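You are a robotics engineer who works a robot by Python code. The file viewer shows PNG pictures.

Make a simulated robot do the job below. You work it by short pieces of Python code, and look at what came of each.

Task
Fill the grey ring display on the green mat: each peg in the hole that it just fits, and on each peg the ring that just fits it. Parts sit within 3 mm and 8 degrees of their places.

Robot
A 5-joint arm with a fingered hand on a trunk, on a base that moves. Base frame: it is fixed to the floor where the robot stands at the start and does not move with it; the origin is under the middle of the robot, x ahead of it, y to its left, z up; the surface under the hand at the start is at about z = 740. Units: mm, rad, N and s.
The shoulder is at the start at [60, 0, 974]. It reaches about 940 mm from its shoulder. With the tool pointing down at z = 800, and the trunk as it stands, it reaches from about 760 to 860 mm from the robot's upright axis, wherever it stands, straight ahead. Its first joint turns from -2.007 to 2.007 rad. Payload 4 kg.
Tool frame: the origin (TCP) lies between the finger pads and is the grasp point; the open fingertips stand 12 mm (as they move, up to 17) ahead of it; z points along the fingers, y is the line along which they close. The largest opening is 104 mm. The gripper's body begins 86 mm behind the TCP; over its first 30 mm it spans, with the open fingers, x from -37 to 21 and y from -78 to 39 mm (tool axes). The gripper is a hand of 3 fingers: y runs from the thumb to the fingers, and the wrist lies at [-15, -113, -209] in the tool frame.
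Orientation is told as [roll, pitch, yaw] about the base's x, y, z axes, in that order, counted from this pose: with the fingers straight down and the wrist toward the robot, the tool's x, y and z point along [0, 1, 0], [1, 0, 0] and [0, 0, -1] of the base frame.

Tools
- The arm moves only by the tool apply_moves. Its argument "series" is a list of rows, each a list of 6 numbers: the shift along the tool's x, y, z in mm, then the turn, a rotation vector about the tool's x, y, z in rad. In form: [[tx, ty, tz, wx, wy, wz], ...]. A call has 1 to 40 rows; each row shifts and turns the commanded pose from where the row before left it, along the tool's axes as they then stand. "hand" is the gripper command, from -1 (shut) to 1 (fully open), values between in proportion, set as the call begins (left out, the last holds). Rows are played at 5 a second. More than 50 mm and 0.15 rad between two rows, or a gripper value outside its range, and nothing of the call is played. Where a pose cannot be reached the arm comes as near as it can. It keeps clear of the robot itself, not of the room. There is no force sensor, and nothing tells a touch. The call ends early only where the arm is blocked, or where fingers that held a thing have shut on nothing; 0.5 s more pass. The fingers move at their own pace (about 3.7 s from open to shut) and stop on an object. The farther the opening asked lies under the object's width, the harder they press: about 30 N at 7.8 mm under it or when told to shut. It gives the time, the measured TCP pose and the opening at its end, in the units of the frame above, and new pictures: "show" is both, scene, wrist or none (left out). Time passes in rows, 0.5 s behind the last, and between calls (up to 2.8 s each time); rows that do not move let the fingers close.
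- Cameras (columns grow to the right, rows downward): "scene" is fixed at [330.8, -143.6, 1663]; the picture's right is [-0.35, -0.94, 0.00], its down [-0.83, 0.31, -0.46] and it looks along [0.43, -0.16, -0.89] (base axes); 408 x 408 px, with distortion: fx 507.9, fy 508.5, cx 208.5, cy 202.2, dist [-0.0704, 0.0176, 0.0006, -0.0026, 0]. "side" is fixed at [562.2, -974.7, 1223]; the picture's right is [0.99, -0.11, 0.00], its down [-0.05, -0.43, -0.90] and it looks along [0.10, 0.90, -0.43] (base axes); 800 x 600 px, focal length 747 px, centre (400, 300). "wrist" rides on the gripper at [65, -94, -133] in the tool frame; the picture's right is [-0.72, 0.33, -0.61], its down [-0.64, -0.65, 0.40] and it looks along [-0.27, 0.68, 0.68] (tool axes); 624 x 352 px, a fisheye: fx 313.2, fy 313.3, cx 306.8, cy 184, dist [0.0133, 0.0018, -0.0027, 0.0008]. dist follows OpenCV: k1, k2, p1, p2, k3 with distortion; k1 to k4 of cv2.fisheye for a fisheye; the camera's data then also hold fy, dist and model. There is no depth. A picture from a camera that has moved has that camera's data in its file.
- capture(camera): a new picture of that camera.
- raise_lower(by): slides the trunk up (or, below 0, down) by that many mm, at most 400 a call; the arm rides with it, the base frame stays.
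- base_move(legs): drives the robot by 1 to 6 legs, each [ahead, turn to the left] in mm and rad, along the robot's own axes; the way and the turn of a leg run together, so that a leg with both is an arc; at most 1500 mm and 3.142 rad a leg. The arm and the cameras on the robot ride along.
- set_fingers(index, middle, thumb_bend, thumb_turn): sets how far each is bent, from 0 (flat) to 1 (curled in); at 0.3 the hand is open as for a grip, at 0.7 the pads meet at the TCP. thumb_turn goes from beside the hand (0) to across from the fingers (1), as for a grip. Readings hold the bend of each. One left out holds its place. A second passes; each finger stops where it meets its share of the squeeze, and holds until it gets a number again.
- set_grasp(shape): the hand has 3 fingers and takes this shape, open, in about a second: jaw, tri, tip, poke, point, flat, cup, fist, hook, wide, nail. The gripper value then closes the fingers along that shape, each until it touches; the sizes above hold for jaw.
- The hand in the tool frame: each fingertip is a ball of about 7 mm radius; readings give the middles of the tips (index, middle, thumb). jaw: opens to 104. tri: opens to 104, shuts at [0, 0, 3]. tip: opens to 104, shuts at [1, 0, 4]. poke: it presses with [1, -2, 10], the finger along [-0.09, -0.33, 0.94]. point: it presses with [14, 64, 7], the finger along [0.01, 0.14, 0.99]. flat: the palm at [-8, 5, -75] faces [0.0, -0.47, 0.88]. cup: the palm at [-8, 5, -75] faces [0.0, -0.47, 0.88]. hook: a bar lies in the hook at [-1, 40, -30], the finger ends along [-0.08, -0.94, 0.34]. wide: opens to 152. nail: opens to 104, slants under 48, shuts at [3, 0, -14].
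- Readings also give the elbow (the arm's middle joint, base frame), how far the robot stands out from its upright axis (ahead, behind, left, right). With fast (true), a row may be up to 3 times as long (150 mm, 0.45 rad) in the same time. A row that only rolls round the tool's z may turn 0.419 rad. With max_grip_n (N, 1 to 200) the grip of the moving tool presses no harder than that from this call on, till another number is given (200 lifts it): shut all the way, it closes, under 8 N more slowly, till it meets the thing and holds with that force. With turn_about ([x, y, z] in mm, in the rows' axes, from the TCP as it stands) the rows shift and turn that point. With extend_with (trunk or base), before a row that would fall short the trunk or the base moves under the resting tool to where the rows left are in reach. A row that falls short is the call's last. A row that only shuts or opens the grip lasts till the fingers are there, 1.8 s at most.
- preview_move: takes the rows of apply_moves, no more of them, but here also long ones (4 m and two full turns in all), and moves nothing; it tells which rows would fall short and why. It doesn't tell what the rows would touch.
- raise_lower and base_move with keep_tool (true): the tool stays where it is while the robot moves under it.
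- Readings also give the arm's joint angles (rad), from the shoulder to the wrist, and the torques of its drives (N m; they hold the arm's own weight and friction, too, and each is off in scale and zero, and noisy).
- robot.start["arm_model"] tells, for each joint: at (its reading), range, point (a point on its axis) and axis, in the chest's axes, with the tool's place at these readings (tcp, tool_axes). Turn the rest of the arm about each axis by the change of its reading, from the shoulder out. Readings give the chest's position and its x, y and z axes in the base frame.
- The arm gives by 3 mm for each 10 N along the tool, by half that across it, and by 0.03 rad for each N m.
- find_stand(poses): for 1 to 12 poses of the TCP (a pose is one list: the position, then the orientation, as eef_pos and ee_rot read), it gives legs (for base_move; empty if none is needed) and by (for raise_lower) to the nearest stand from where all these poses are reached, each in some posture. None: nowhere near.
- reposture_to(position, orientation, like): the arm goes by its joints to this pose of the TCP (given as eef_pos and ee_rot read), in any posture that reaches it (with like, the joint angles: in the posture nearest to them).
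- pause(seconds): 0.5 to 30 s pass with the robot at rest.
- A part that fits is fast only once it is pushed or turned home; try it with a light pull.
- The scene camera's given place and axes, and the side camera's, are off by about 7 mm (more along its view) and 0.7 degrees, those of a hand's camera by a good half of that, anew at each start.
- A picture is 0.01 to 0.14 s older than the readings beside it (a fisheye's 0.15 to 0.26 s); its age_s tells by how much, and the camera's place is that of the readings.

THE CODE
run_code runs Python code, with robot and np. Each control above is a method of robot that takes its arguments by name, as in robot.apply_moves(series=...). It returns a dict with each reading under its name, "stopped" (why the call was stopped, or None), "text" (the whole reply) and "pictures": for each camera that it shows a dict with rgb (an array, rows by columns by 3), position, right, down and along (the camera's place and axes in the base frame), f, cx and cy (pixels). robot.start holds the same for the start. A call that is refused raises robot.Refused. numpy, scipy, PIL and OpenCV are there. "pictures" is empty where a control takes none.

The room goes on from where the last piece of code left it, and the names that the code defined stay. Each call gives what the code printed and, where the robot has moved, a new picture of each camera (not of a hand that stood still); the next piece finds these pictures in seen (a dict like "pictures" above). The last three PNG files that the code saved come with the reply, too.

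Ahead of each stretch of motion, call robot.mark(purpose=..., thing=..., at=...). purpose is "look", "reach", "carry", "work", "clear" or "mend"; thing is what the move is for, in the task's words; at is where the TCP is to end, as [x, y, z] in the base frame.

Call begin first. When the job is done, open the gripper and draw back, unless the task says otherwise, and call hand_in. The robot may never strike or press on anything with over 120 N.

Request:
begin()

```text
The code runs in /workdir/runs/start0.
t: 0.0
eef_pos: [683.3, 20.5, 1018.6]
ee_rot: [0.005, -0.001, 0.003]
finger_gap: 103.7
shape: jaw
bend: [0.3, 0.3, 0.3, 0.97]
fingertips: [[5.8, 57.7, 2.3], [-11.0, 58.3, 4.1], [-1.3, -58.9, 2.3]]
joint angles: [-0.009, 0.367, 0.0, 1.445, 0.0, 0.684, 0.007]
joint torques: [-0.31, -12.59, 0.99, -6.23, 0.13, -1.02, 0.14]
elbow: [215.6, 1.1, 1277.2]
trunk travel left (down, up): [-487.0, 503.0]
robot x, y, heading: [-3.2, 1.0, -0.002]
stands out: [759.0, 286.0, 326.0, 326.0]
chest position: [-0.4, 1.2, 973.3]
chest axes: [[1.0, 0.0, 0.0], [0.0, 1.0, -0.0001], [0.0, 0.0001, 1.0]]
at 0 s; pictures: scene, wrist, side
```

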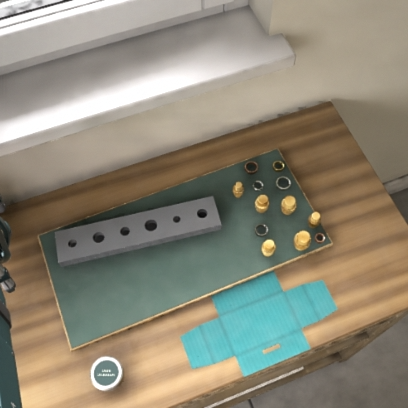

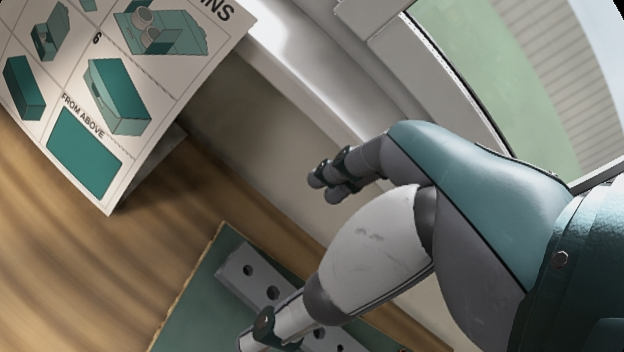

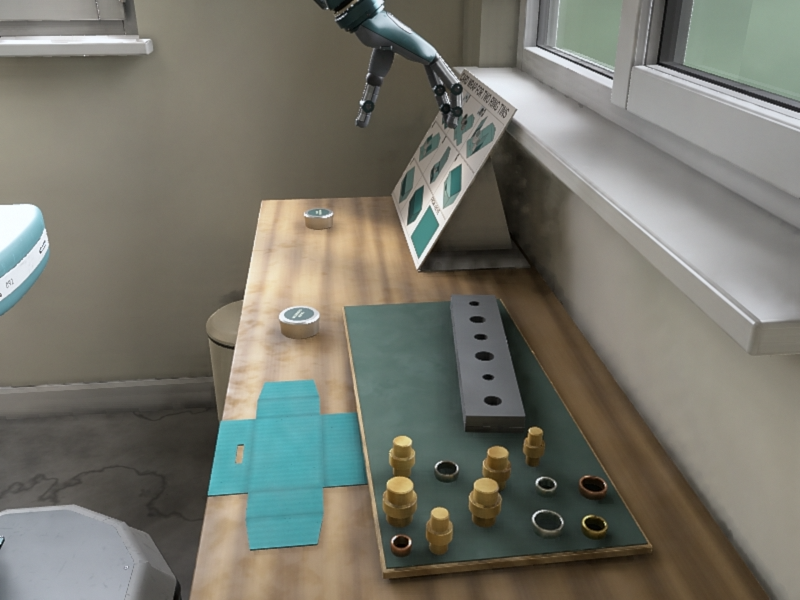

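```python
import cv2, json
from PIL import Image
st=robot.start
print(st.keys())
print(st['arm_model'])
for k,p in st['pictures'].items():
    print(k,{a:b for a,b in p.items() if a!='rgb'},p['rgb'].shape)
def crop(rgb,box,s,name,interp=Image.BICUBIC):
    im=Image.fromarray(rgb).crop(box); im=im.resize((im.width*s,im.height*s),interp); im.save(name)
P=st['pictures']
crop(P['side']['rgb'],(370,410,630,570),5,'a.png')
crop(P['side']['rgb'],(430,285,550,440),6,'b.png')
crop(P['scene']['rgb'],(30,140,340,280),4,'c.png')
```

```text
dict_keys(['stopped', 'text', 't', 'eef_pos', 'ee_rot', 'finger_gap', 'shape', 'bend', 'fingertips', 'joint angles', 'joint torques', 'elbow', 'trunk travel left (down, up)', 'robot x, y, heading', 'stands out', 'chest position', 'chest axes', 'pictures', 'arm_model'])
{'at': [-0.0089, 0.36652, 0.0, 1.44531, 0.0, 0.68399, 0.00733], 'range': [[-1.95477, 1.95477], [-0.31416, 2.70526], [0.0, 0.0], [0.03491, 2.56563], [0.0, 0.0], [-2.00713, 2.00713], [-3.00197, 3.00197]], 'point': [[60.0, -0.1, -99.9], [60.0, -0.1, 0.1], [96.4, 0.2, 95.1], [216.4, 1.3, 303.5], [335.6, 2.4, 312.7], [569.7, 4.4, 255.2], [611.9, 4.8, 199.3]], 'axis': [[0.0, 0.0001, -1.0], [-0.0089, 1.0, 0.0001], [0.0, 0.0, 0.0], [-0.0089, 1.0, 0.0001], [0.0, 0.0, 0.0], [-0.0089, 1.0, 0.0001], [0.6019, 0.0054, -0.7986]], 'slides': [False, False, False, False, False, False, False], 'tcp': [683.2, 20.8, 46.0], 'tool_axes': [[-0.0031, 1.0, 0.0044], [1.0, 0.0031, 0.0001], [0.0001, 0.0044, -1.0]]}
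scene {'position': array([ 330.8, -143.6, 1663. ]), 'right': array([-0.3534, -0.9355,  0.    ]), 'down': array([-0.83  ,  0.3136, -0.4612]), 'along': array([ 0.4315, -0.163 , -0.8873]), 'f': 507.9, 'cx': 208.5, 'cy': 202.2, 'fy': 508.5, 'dist': array([-0.0704,  0.0176,  0.0006, -0.0026,  0.    ]), 'model': 'radial', 'age_s': 0.103} (408, 408, 3)
wrist {'position': array([ 588.8,   85. , 1151.5]), 'right': array([ 0.3292, -0.7206,  0.6102]), 'down': array([-0.6504, -0.6414, -0.4068]), 'along': array([ 0.6845, -0.2629, -0.6799]), 'f': 313.2, 'cx': 306.8, 'cy': 184.0, 'fy': 313.3, 'dist': array([ 0.0133,  0.0018, -0.0027,  0.0008]), 'model': 'fisheye', 'age_s': 0.202} (352, 624, 3)
side {'position': array([ 562.2, -974.7, 1223. ]), 'right': array([ 0.9936, -0.1126,  0.    ]), 'down': array([-0.0484, -0.427 , -0.903 ]), 'along': array([ 0.1017,  0.8972, -0.4297]), 'f': 746.9, 'cx': 400.0, 'cy': 300.0, 'age_s': 0.115} (600, 800, 3)
at 0 s; pictures: a.png, b.png, c.png
```

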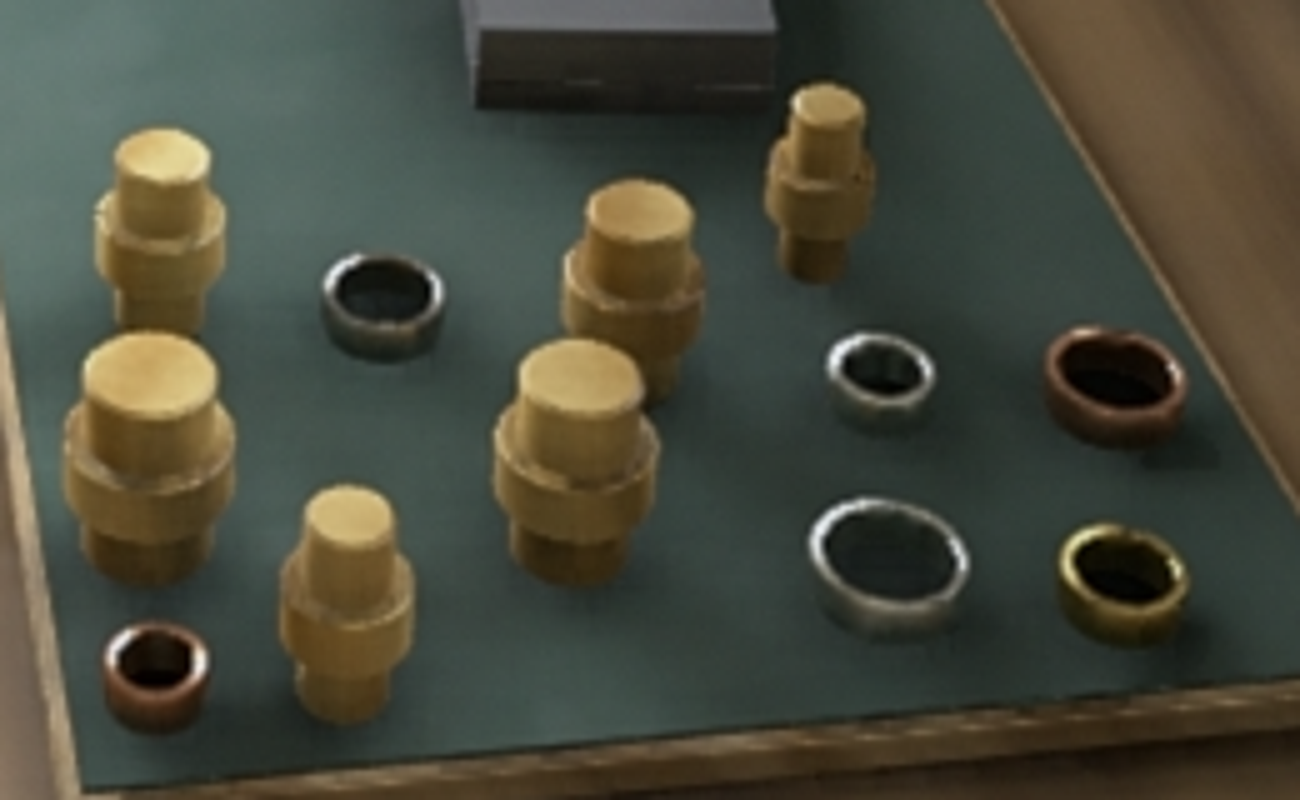

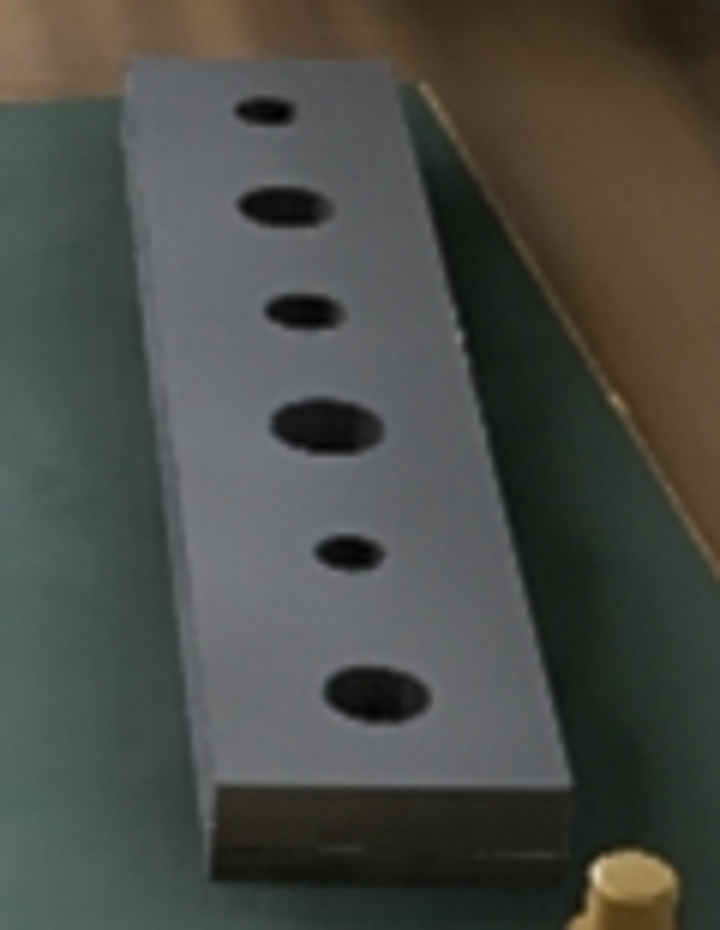

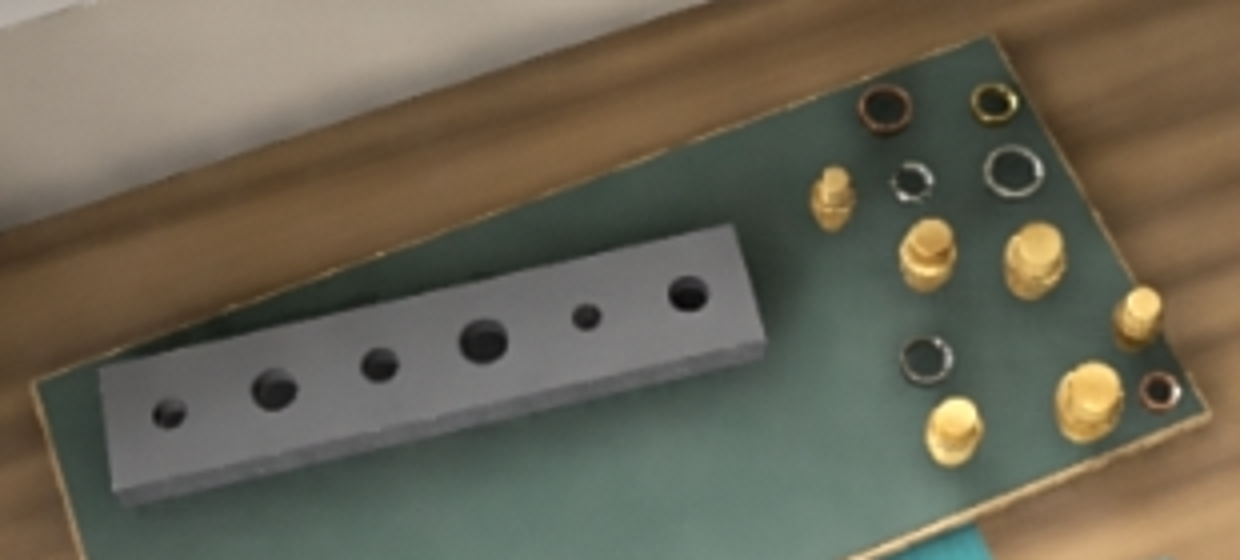

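```python
from scipy.spatial.transform import Rotation as Rot
from scipy.optimize import least_squares
def camR(c):
    R=np.array([c['right'],c['down'],c['along']],float)
    u,_,vt=np.linalg.svd(R); return u@vt
def proj(c,X):
    X=np.atleast_2d(np.array(X,float)); q=(X-np.array(c['position']))@camR(c).T
    x=q[:,0]/q[:,2]; y=q[:,1]/q[:,2]; m=c.get('model')
    if m=='radial':
        k1,k2,p1,p2,k3=c['dist']; r2=x*x+y*y; d=1+k1*r2+k2*r2**2+k3*r2**3
        x,y=x*d+2*p1*x*y+p2*(r2+2*x*x), y*d+p1*(r2+2*y*y)+2*p2*x*y
    elif m=='fisheye':
        k=c['dist']; r=np.hypot(q[:,0],q[:,1]); th=np.arctan2(r,q[:,2]); td=th*(1+k[0]*th**2+k[1]*th**4+k[2]*th**6+k[3]*th**8)
        x=q[:,0]/np.maximum(r,1e-9)*td; y=q[:,1]/np.maximum(r,1e-9)*td
    return np.c_[c['f']*x+c['cx'], c.get('fy',c['f'])*y+c['cy']]
def ray(c,uv):
    uv=np.atleast_2d(np.array(uv,float)); K=np.array([[c['f'],0,c['cx']],[0,c.get('fy',c['f']),c['cy']],[0,0,1]]); m=c.get('model')
    if m=='radial': p=cv2.undistortPoints(uv[:,None],K,np.array(c['dist']))[:,0]
    elif m=='fisheye': p=cv2.fisheye.undistortPoints(uv[:,None],K,np.array(c['dist']))[:,0]
    else: p=np.c_[(uv[:,0]-c['cx'])/c['f'],(uv[:,1]-c['cy'])/c['f']]
    d=np.c_[p,np.ones(len(p))]@camR(c); return d/np.linalg.norm(d,axis=1)[:,None]
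def onz(c,uv,z):
    d=ray(c,uv); o=np.array(c['position']); return o+d*((z-o[2])/d[:,2])[:,None]
def tri(obs):
    A=np.zeros((3,3)); b=np.zeros(3)
    for c,uv in obs:
        d=ray(c,uv)[0]; M=np.eye(3)-np.outer(d,d); A+=M; b+=M@np.array(c['position'])
    X=np.linalg.solve(A,b)
    return X,[np.round(proj(c,X)[0]-uv,1) for c,uv in obs]
S0,D0,W0=P['scene'],P['side'],P['wrist']
fa=lambda x,y:np.array([370+x/5,410+y/5]); fb=lambda x,y:np.array([430+x/6,285+y/6]); fc=lambda x,y:np.array([30+x/4,140+y/4])
pts={'h1':(fb(265,110),fc(169,413)),'h2':(fb(285,206),fc(274,388)),'h3':(fb(305,311),fc(379,365)),'h4':(fb(327,426),fc(483,341)),'h5':(fb(350,552),fc(586,317)),'h6':(fb(377,694),fc(688,293)),
'pA':(fa(828,104),fc(835,179)),'pB':(fa(640,210),fc(933,236)),'pC':(fa(581,375),fc(1040,242)),'pD':(fa(349,515),fc(1144,301)),'pE':(fa(150,373),fc(1097,385)),'pF':(fa(163,155),fc(958,414)),
'r1':(fa(1115,370),fc(885,106)),'r2':(fa(1123,565),fc(995,101)),'r3':(fa(880,367),fc(913,180)),'r4':(fa(889,550),fc(1014,170)),'r5':(fa(383,290),fc(927,358)),'r6':(fa(156,656),fc(1161,389)),
'b1':(fb(130,60),fc(100,369)),'b2':(fb(390,62),fc(733,224)) }
pts['b1']=(fb(130,60),fc(113,490)); pts['b2']=(fb(390,62),fc(100,369)); pts['b3']=(fb(573,786),fc(733,224)); pts['b4']=(fb(217,785),fc(767,339))
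for k,(a,b) in pts.items():
    X,e=tri([(D0,a),(S0,b)]); print(k,X.round(1),e)
a=robot.capture(camera='side'); b=robot.capture(camera='side')
print(a['text'])
print(np.std(a['pictures']['side']['rgb'].astype(float)-b['pictures']['side']['rgb']), np.std(a['pictures']['side']['rgb'].astype(float)-D0['rgb']))
```

```text
h1 [776.9 -32.4 761.4] [array([ 1. , -0.5]), array([0.3, 0.8])]
h2 [771.2 -83.4 762. ] [array([ 1.2, -0.6]), array([0.3, 0.9])]
h3 [ 764.9 -134.5  762.6] [array([ 1.2, -0.6]), array([0.3, 0.8])]
h4 [ 758.7 -185.6  763.4] [array([ 1.3, -0.7]), array([0.3, 0.9])]
h5 [ 752.3 -236.7  764.5] [array([ 1.6, -0.8]), array([0.4, 1. ])]
h6 [ 746.3 -287.8  765.3] [array([ 2. , -0.9]), array([0.4, 1.1])]
pA [ 769.7 -374.7  784.6] [array([ 2.8, -1.4]), array([0.5, 1.5])]
pB [ 723.1 -407.1  786.4] [array([ 2.4, -1.1]), array([0.5, 1.2])]
pC [ 701.1 -454.4  787.4] [array([ 2.6, -1.2]), array([0.5, 1.2])]
pD [ 653.7 -487.6  788.9] [array([ 2.8, -1.2]), array([0.6, 1.2])]
pE [ 623.3 -447.4  788.7] [array([ 1.5, -0.6]), array([0.4, 0.7])]
pF [ 633.6 -380.6  786.8] [array([ 1.5, -0.6]), array([0.4, 0.8])]
r1 [ 815.8 -423.7  753.8] [array([ 3.5, -1.7]), array([0.6, 1.7])]
r2 [ 797.4 -478.4  755.9] [array([ 3.6, -1.7]), array([0.6, 1.6])]
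r3 [ 769.7 -419.7  755.2] [array([ 3.1, -1.4]), array([0.6, 1.5])]
r4 [ 756.3 -470.5  756.2] [array([ 3.3, -1.5]), array([0.6, 1.5])]
r5 [ 677.  -386.8  755.3] [array([ 1.7, -0.7]), array([0.4, 0.8])]
r6 [ 620.1 -486.   759.3] [array([ 1.7, -0.7]), array([0.4, 0.7])]
b1 [749.8   2.4 759.3] [array([ 0.4, -0.2]), array([0.1, 0.3])]
b2 [813.   -5.9 759.6] [array([ 0.7, -0.4]), array([0.2, 0.5])]
b3 [ 774.1 -322.1  766. ] [array([ 1.9, -0.9]), array([0.4, 1.1])]
b4 [ 710.  -315.   765.9] [array([ 1.3, -0.6]), array([0.3, 0.7])]
taken
1.082003601003655 1.0832893236874
at 0 s; pictures: none, as the robot has not moved
```

```python
def cap(cam,n=8):
    L=[robot.capture(camera=cam)['pictures'][cam] for _ in range(n)]
    c=dict(L[-1]); c['f32']=np.mean([l['rgb'].astype(np.float32) for l in L],0); c['rgb']=np.clip(c['f32']+.5,0,255).astype(np.uint8); return c
import time
t=time.time()
S0=cap('scene',12); D0=cap('side',12); W0=cap('wrist',8)
print(time.time()-t)
crop(D0['rgb'],(300,0,490,140),6,'a.png',Image.LANCZOS)
crop(W0['rgb'],(0,0,624,352),2,'b.png',Image.LANCZOS)
crop(S0['rgb'],(225,150,335,265),9,'c.png',Image.LANCZOS)
print(robot.capture(camera='side').keys())
```

```text
13.496766328811646
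dict_keys(['stopped', 'text', 'taken', 'pictures'])
at 0 s; pictures: a.png, b.png, c.png
```

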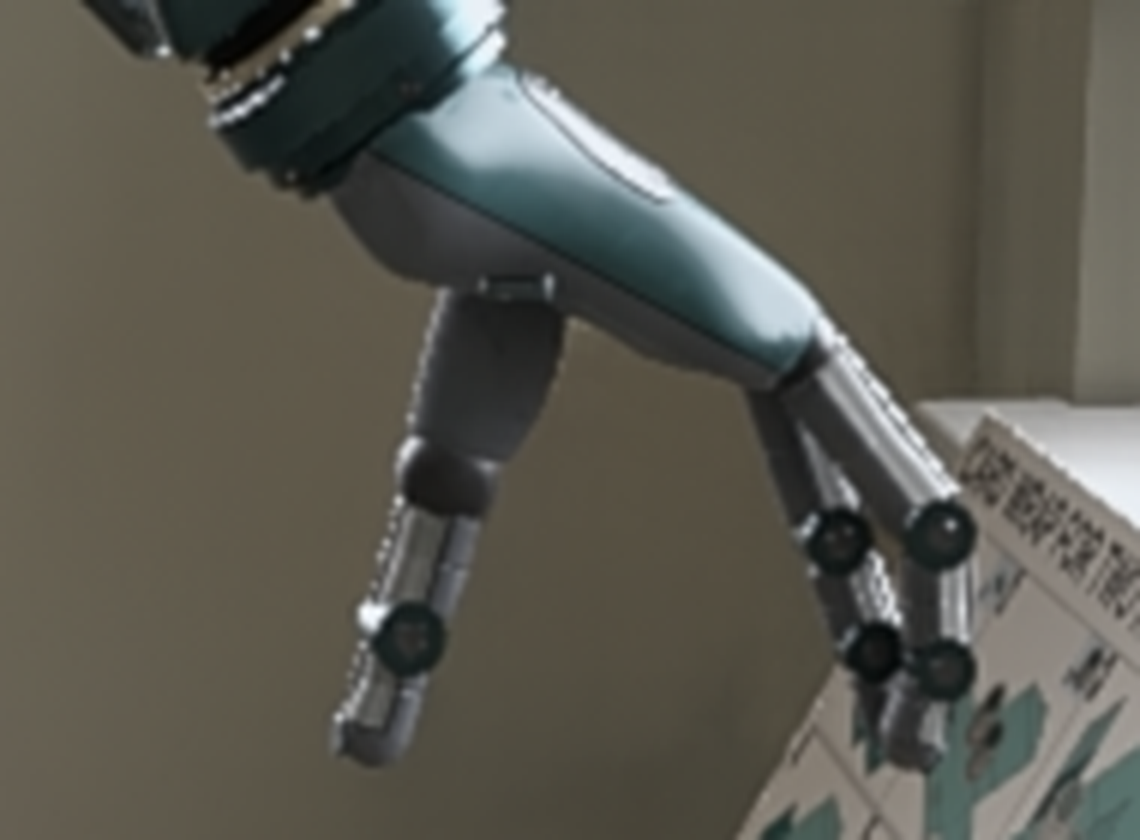

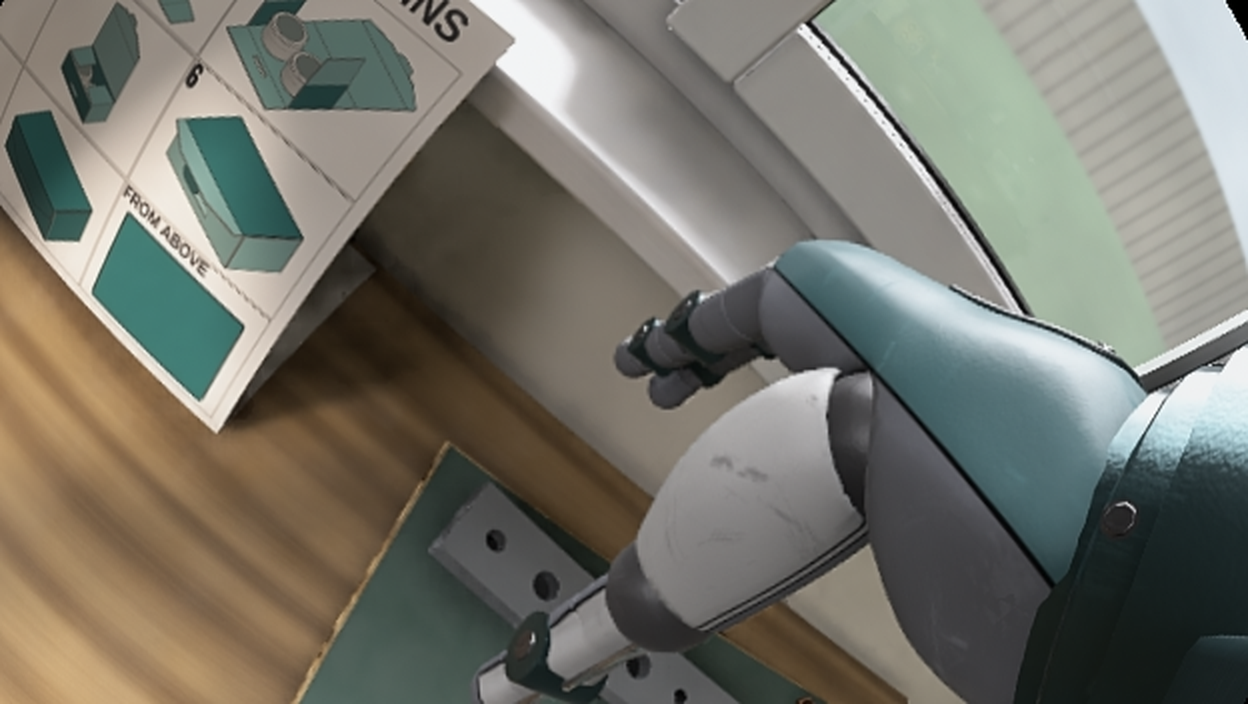

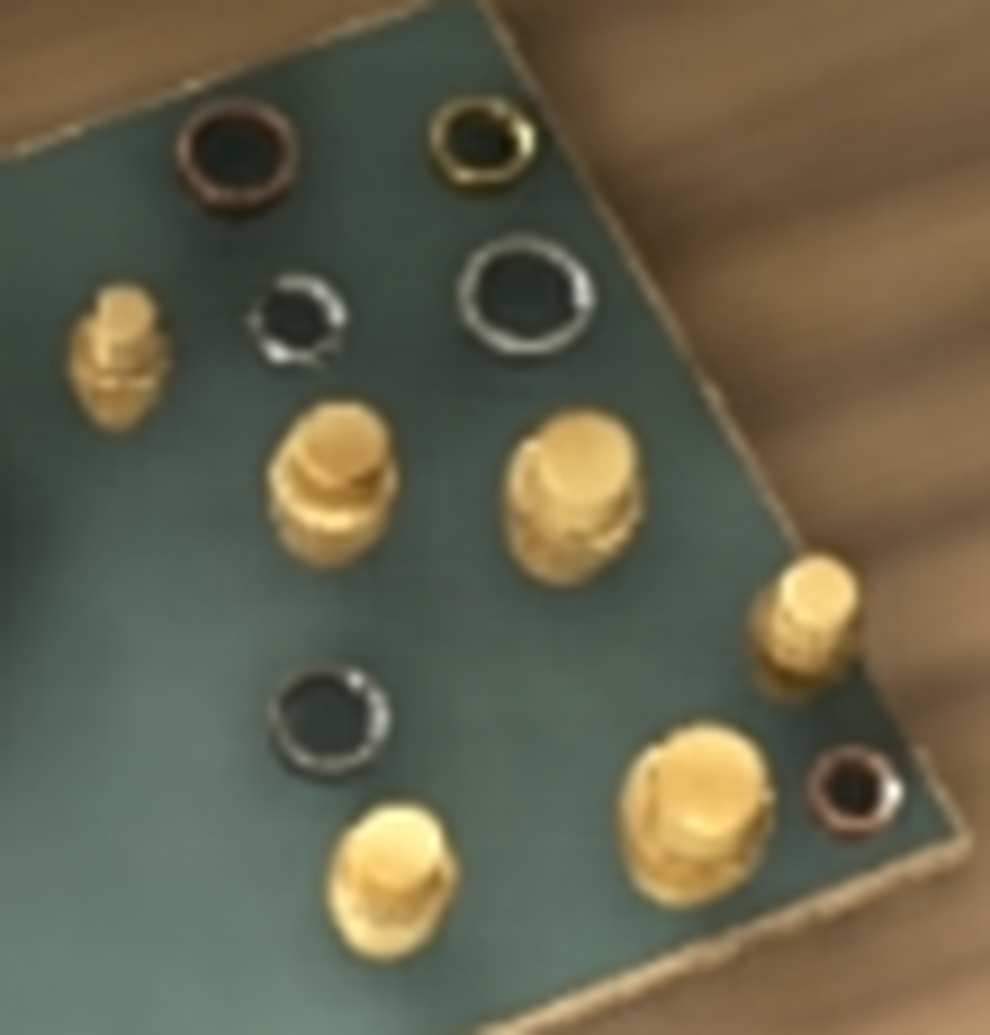

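```python
R0=np.array([[0,1,0],[1,0,0],[0,0,-1.]]).T
def toolR(rpy): return Rot.from_euler('xyz',rpy).as_matrix()@R0
def rpy_of(R): return Rot.from_matrix(R@R0.T).as_euler('xyz')
def pose(r): return np.array(r['eef_pos'],float),toolR(r['ee_rot'])
def tipsW(r):
    p,R=pose(r); return p+np.array(r['fingertips'])@R.T
print(toolR(st['ee_rot']).T)
p,R=pose(st)
print('wrist cam in tool',R.T@(W0['position']-p), (camR(W0)@R).round(4))
def show(c,box,s,name,pts=(),lines=(),gain=1.0,gamma=1.0):
    a=c.get('f32',c['rgb'].astype(np.float32))
    a=np.clip(255*(np.clip(a*gain,0,255)/255)**gamma,0,255).astype(np.uint8)
    im=np.array(Image.fromarray(a).crop(box).resize(((box[2]-box[0])*s,(box[3]-box[1])*s),Image.BICUBIC))
    T=lambda uv:(np.array(uv)-np.array(box[:2]))*s-0.5
    for q in pts:
        u=T(q); cv2.circle(im,(int(u[0]*16),int(u[1]*16)),2*16,(255,0,0),-1,cv2.LINE_AA,4)
    for l in lines:
        cv2.polylines(im,[(T(l)*16).astype(np.int32)],False,(255,0,255),1,cv2.LINE_AA,4)
    if name: Image.fromarray(im).save(name)
    return im
def ballc(c,X,r):
    d=X-np.array(c['position']); d/=np.linalg.norm(d); a=np.cross(d,[0.1,0.2,1]); a/=np.linalg.norm(a); b=np.cross(d,a); t=np.linspace(0,2*np.pi,40)
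    return proj(c,X+r*(np.outer(np.cos(t),a)+np.outer(np.sin(t),b)))
T0=tipsW(st)
show(D0,(340,80,480,140),9,'a.png',proj(D0,T0),[ballc(D0,x,7) for x in T0],gamma=.7)
show(W0,(220,130,380,352),5,'b.png',proj(W0,T0),[ballc(W0,x,7) for x in T0],gamma=.7)
show(S0,(0,190,80,310),8,'c.png',proj(S0,T0),[ballc(S0,x,7) for x in T0],gamma=.7)
```

```text
[[-3.00495796e-03  9.99982985e-01  4.99997667e-03]
 [ 9.99995000e-01  2.99999400e-03  9.99999833e-04]
 [ 9.84982918e-04  5.00295662e-03 -9.99987000e-01]]
wrist cam in tool [  65.44736796  -94.17312791 -132.66866249] [[-0.7186  0.3276 -0.6134]
 [-0.6416 -0.6527  0.4029]
 [-0.2684  0.6831  0.6792]]
at 0 s; pictures: a.png, b.png, c.png
```

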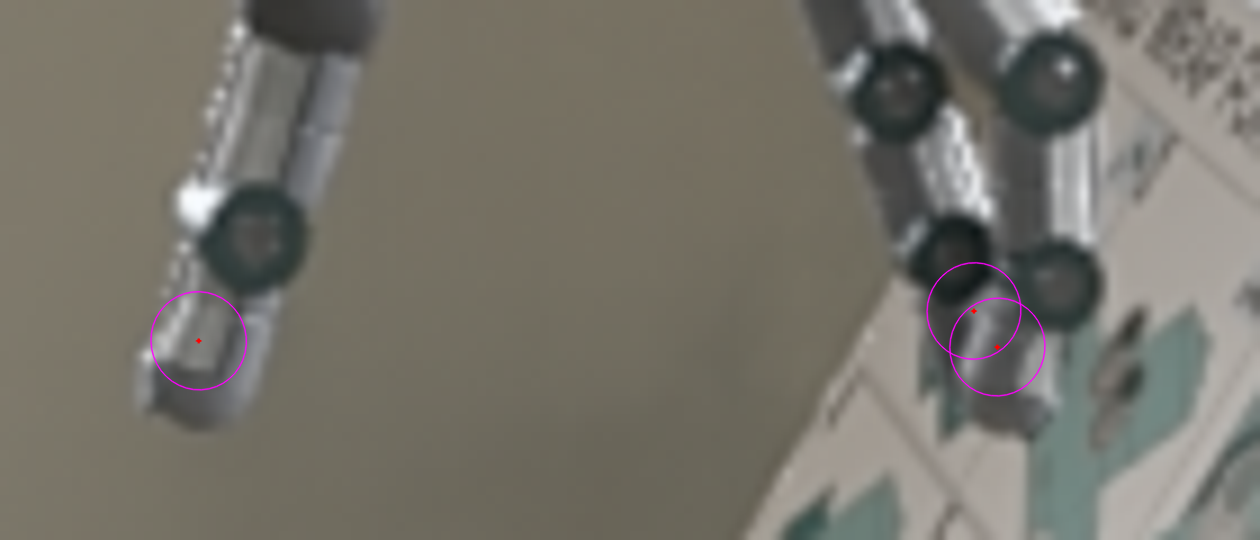

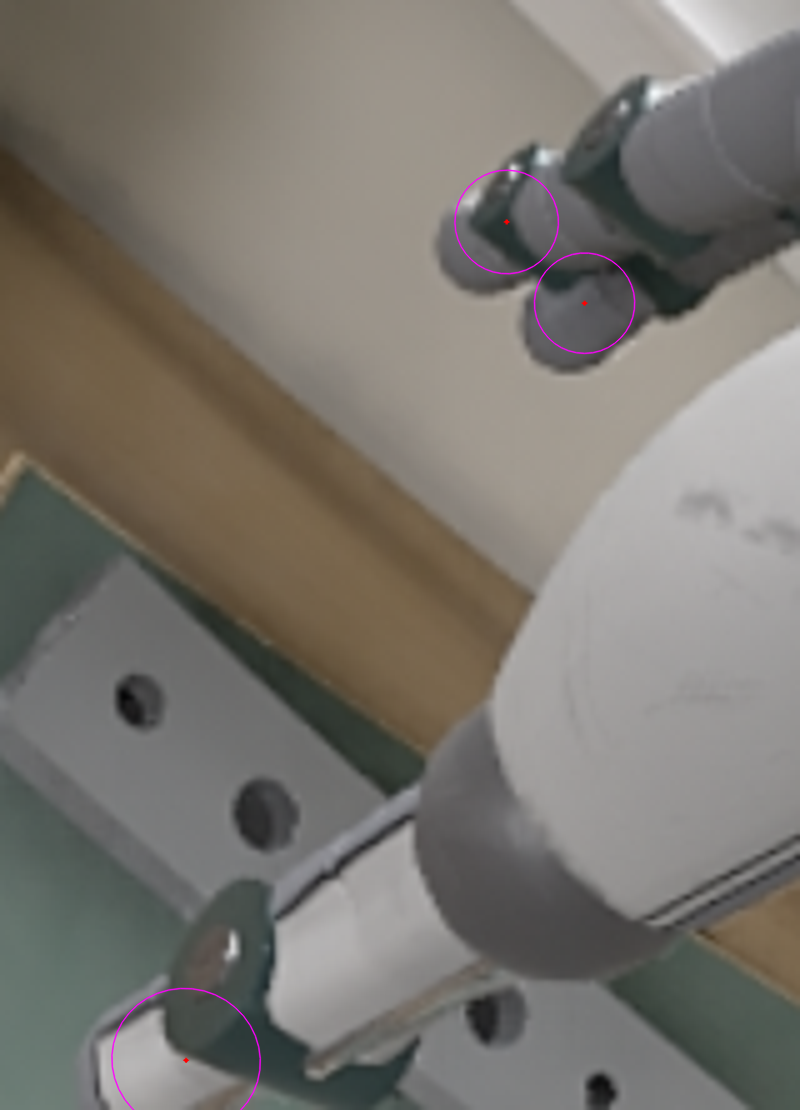

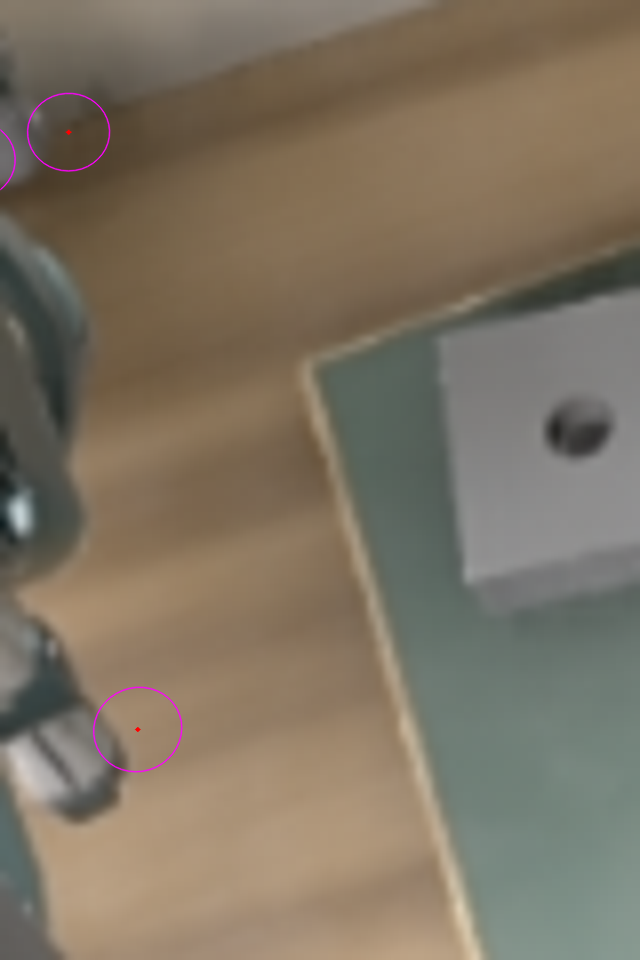

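```python
from scipy.ndimage import map_coordinates, spline_filter
def samp(c,uv):
    if 'spl' not in c:
        a=c.get('f32',c['rgb'].astype(np.float32)); c['spl']=[spline_filter(a[...,i].astype(float),3) for i in range(3)]
    uv=np.array(uv); sh=uv.shape[:-1]; u=uv.reshape(-1,2)-0.5
    return np.stack([map_coordinates(s,[u[:,1],u[:,0]],order=3,prefilter=False,mode='nearest') for s in c['spl']],-1).reshape(*sh,3)
def circ(X,r,t=None):
    if t is None: t=np.linspace(0,2*np.pi,49)
    return np.array(X,float)+r*np.c_[np.cos(t),np.sin(t),0*t]
LUM=np.array([.3,.59,.11])
def fitcirc(c,X,r,w=LUM,sign=0,t=None,rng=1.5,it=4,fixr=False):
    X=np.array(X,float)
    if t is None: t=np.linspace(0,2*np.pi,48,endpoint=False)
    for k in range(it):
        p=proj(c,circ(X,r,t)); p2=proj(c,circ(X,r,t+1e-3)); tg=p2-p; n=np.c_[tg[:,1],-tg[:,0]]; n/=np.linalg.norm(n,axis=1)[:,None]
        n*=np.sign(np.sum(n*(p-proj(c,X)),1))[:,None]
        s=np.arange(-rng,rng+.01,.05); I=samp(c,p[:,None]+n[:,None]*s[None,:,None])@w
        g=np.gradient(I,axis=1); g=np.abs(g) if sign==0 else g*sign
        j=g.argmax(1); e=p+n*s[j][:,None]; ok=(j>0)&(j<len(s)-1)
        f=lambda v:(np.sum((proj(c,circ([v[0],v[1],X[2]],r if fixr else v[2],t))-e)*n,1))[ok]
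        o=least_squares(f,[X[0],X[1],r],loss='soft_l1',f_scale=.2); X[:2]=o.x[:2]; r=r if fixr else o.x[2]
    return X,r,np.std(o.fun)
obsD={};obsS={};obsW={}
LD=[];LS=[]
hr={'h1':7.5,'h2':11,'h3':9,'h4':12,'h5':7,'h6':10}
for k in hr:
    a,b=pts[k]
    X,r,e=fitcirc(D0,onz(D0,a,763)[0],hr[k],sign=1); obsD[k]=proj(D0,X)[0]; LD.append(proj(D0,circ(X,r)))
    X2,r2,e2=fitcirc(S0,onz(S0,b,763)[0],hr[k],sign=1); obsS[k]=proj(S0,X2)[0]; LS.append(proj(S0,circ(X2,r2)))
    print(k,round(2*r,1),round(e,2),round(2*r2,1),round(e2,2))
pr={'pA':7.5,'pB':10.5,'pC':11.5,'pD':8,'pE':12.5,'pF':9.5}
for k in pr:
    a,b=pts[k]
    X,r,e=fitcirc(D0,onz(D0,a,787)[0],pr[k],sign=-1); obsD[k]=proj(D0,X)[0]; LD.append(proj(D0,circ(X,r)))
    X2,r2,e2=fitcirc(S0,onz(S0,b,787)[0],r,sign=-1,fixr=True,t=np.linspace(-1.7,.7,24)); obsS[k]=proj(S0,X2)[0]; LS.append(proj(S0,circ(X2,r2)))
    print(k,round(2*r,1),round(e,2),round(2*r2,1),round(e2,2))
show(D0,(370,290,630,570),4,'a.png',lines=LD)
show(S0,(30,140,340,280),5,'b.png',lines=LS)
```

```text
h1 14.0 0.22 16.1 0.14
h2 21.3 0.12 22.1 0.24
h3 17.1 0.13 18.2 0.08
h4 23.3 0.11 24.1 0.09
h5 13.3 0.1 14.0 0.07
h6 19.5 0.13 19.8 0.09
pA 14.0 0.43 14.0 0.15
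pB 19.8 0.42 19.8 0.12
pC 22.0 0.39 22.0 0.1
pD 14.3 0.32 14.3 0.09
pE 24.0 0.33 24.0 0.23
pF 17.9 0.47 17.9 0.16
at 0 s; pictures: a.png, b.png
```

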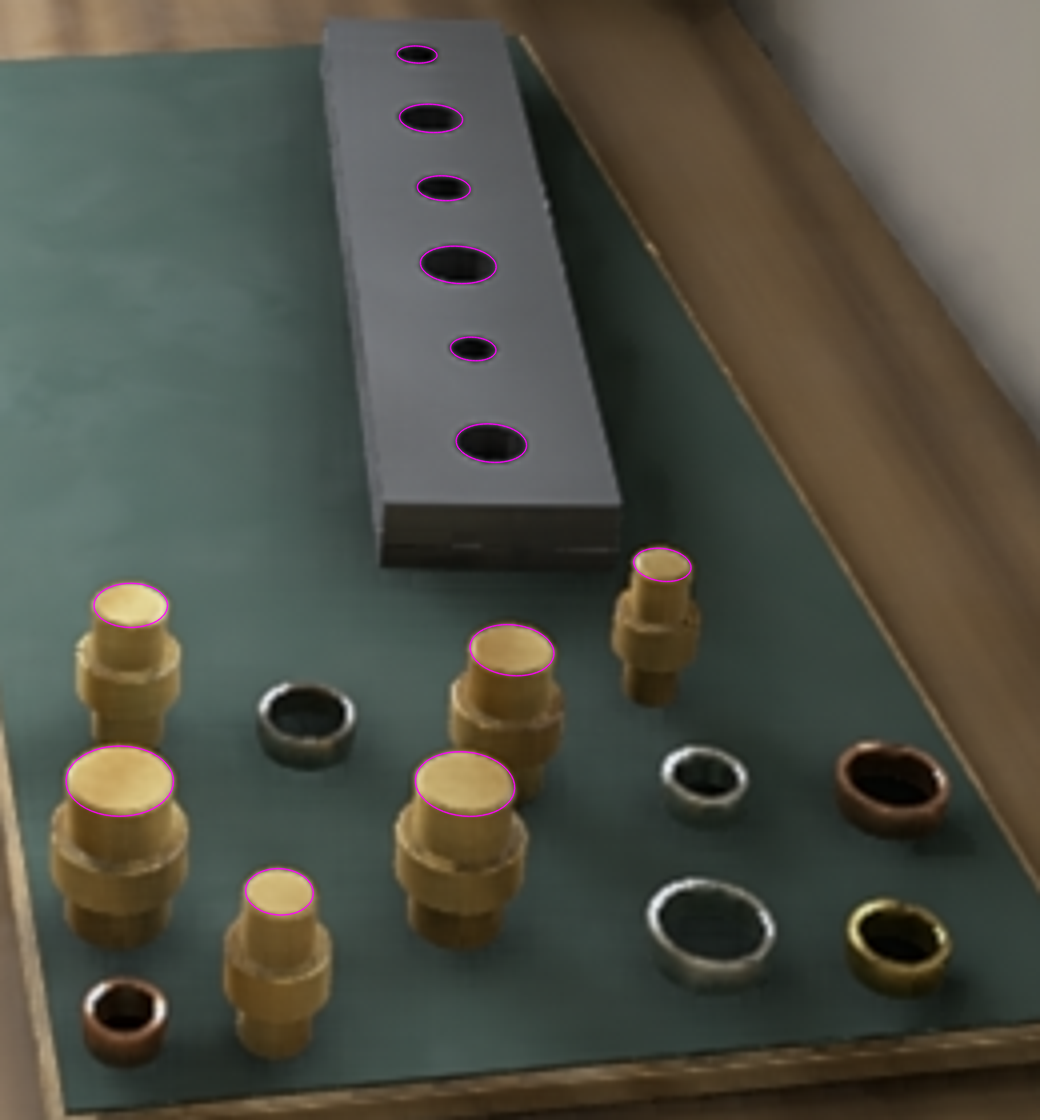

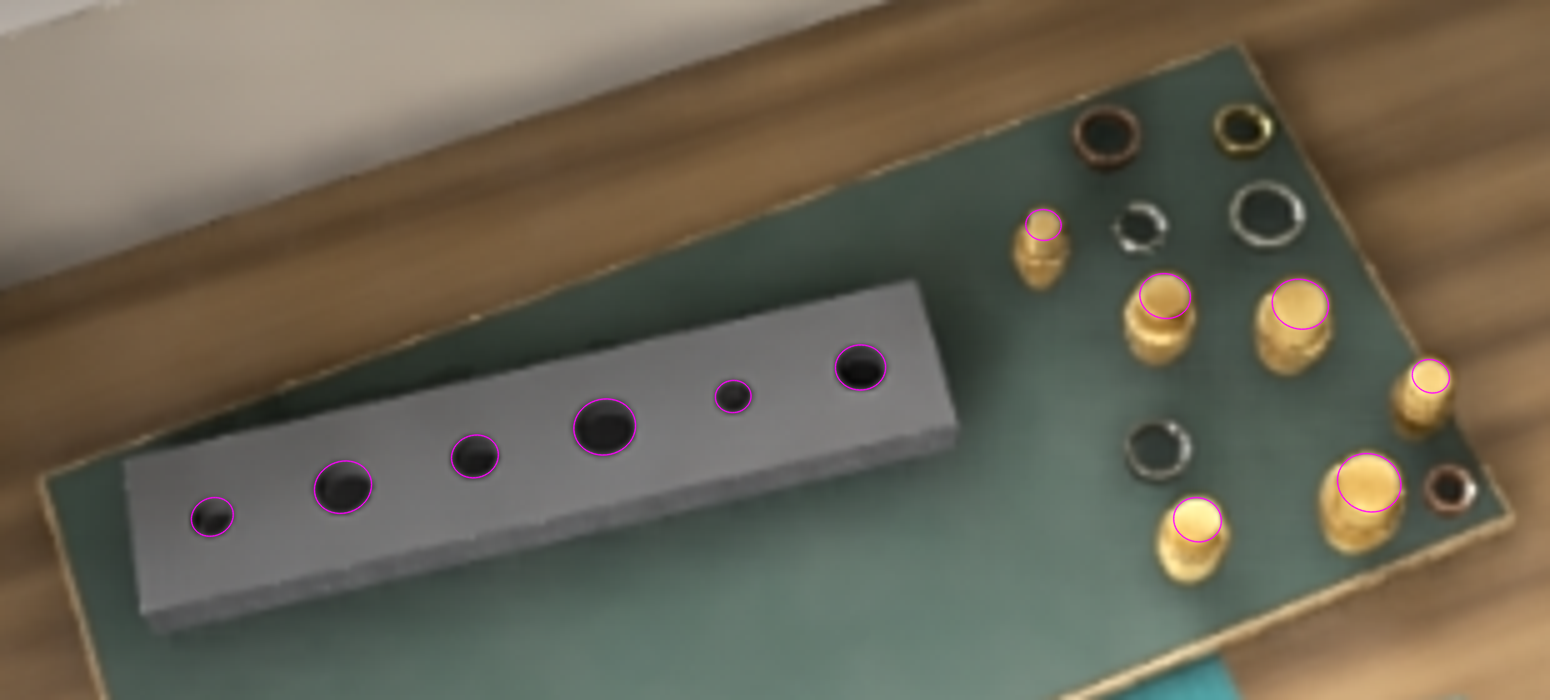

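```python
show(D0,(0,180,400,600),3,'a.png',gamma=.7)
show(S0,(0,0,408,408),3,'b.png',gamma=.7)
print('table front',onz(D0,[(262,201),(190,600)],738).round(), onz(S0,[(120,407),(407,300)],738).round())
print('table back',onz(S0,[(5,203),(331,101)],738).round())
print('sill corner',tri([(D0,(752,322)),(S0,(294,56))]))
for z in (100,200,250,300,350): print('base',z,onz(D0,[(180,582),(143,532),(80,506)],z).round())
def azyaw(x,y,sh=(60,0)):
    dx,dy=x-sh[0],y-sh[1]; return np.arctan2(dy,dx)-np.arcsin(15/np.hypot(dx,dy))
print(robot.find_stand(poses=[[797,-478,760,0,0,-0.62],[777,-32,790,0,0,-0.05]]))
print(robot.preview_move(series=[[0,-100,200,0,0,0]]))
```

```text
table front [[ 444.  550.  738.]
 [ 442. -511.  738.]] [[ 465.  -32.  738.]
 [ 453. -592.  738.]]
table back [[ 928.   81.  738.]
 [ 927. -672.  738.]]
sill corner (array([ 880.59435495, -517.06543349,  975.85804336]), [array([ 8.2, -5.2]), array([0.4, 3.8])])
base 100 [[257. 146. 100.]
 [159. 296. 100.]
 [  4. 395. 100.]]
base 200 [[284.  46. 200.]
 [195. 182. 200.]
 [ 54. 273. 200.]]
base 250 [[298.  -4. 250.]
 [213. 126. 250.]
 [ 79. 212. 250.]]
base 300 [[312. -53. 300.]
 [230.  69. 300.]
 [103. 151. 300.]]
base 350 [[ 325. -103.  350.]
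 [ 248.   13.  350.]
 [ 128.   90.  350.]]
{'stopped': None, 'text': 'legs: None\nby: None', 'legs': None, 'by': None, 'pictures': {}}
{'stopped': None, 'text': 'every row is in reach\nfingertips at the last pose, as now bent (base frame): [[641.0, 28.0, 816.0], [642.0, 11.0, 815.0], [524.0, 21.0, 817.0]]', 'every row is in reach': '', 'fingertips at the last pose, as now bent (base frame)': [[641.0, 28.0, 816.0], [642.0, 11.0, 815.0], [524.0, 21.0, 817.0]], 'pictures': {}}
at 0 s; pictures: scene, wrist, side, a.png, b.png
```

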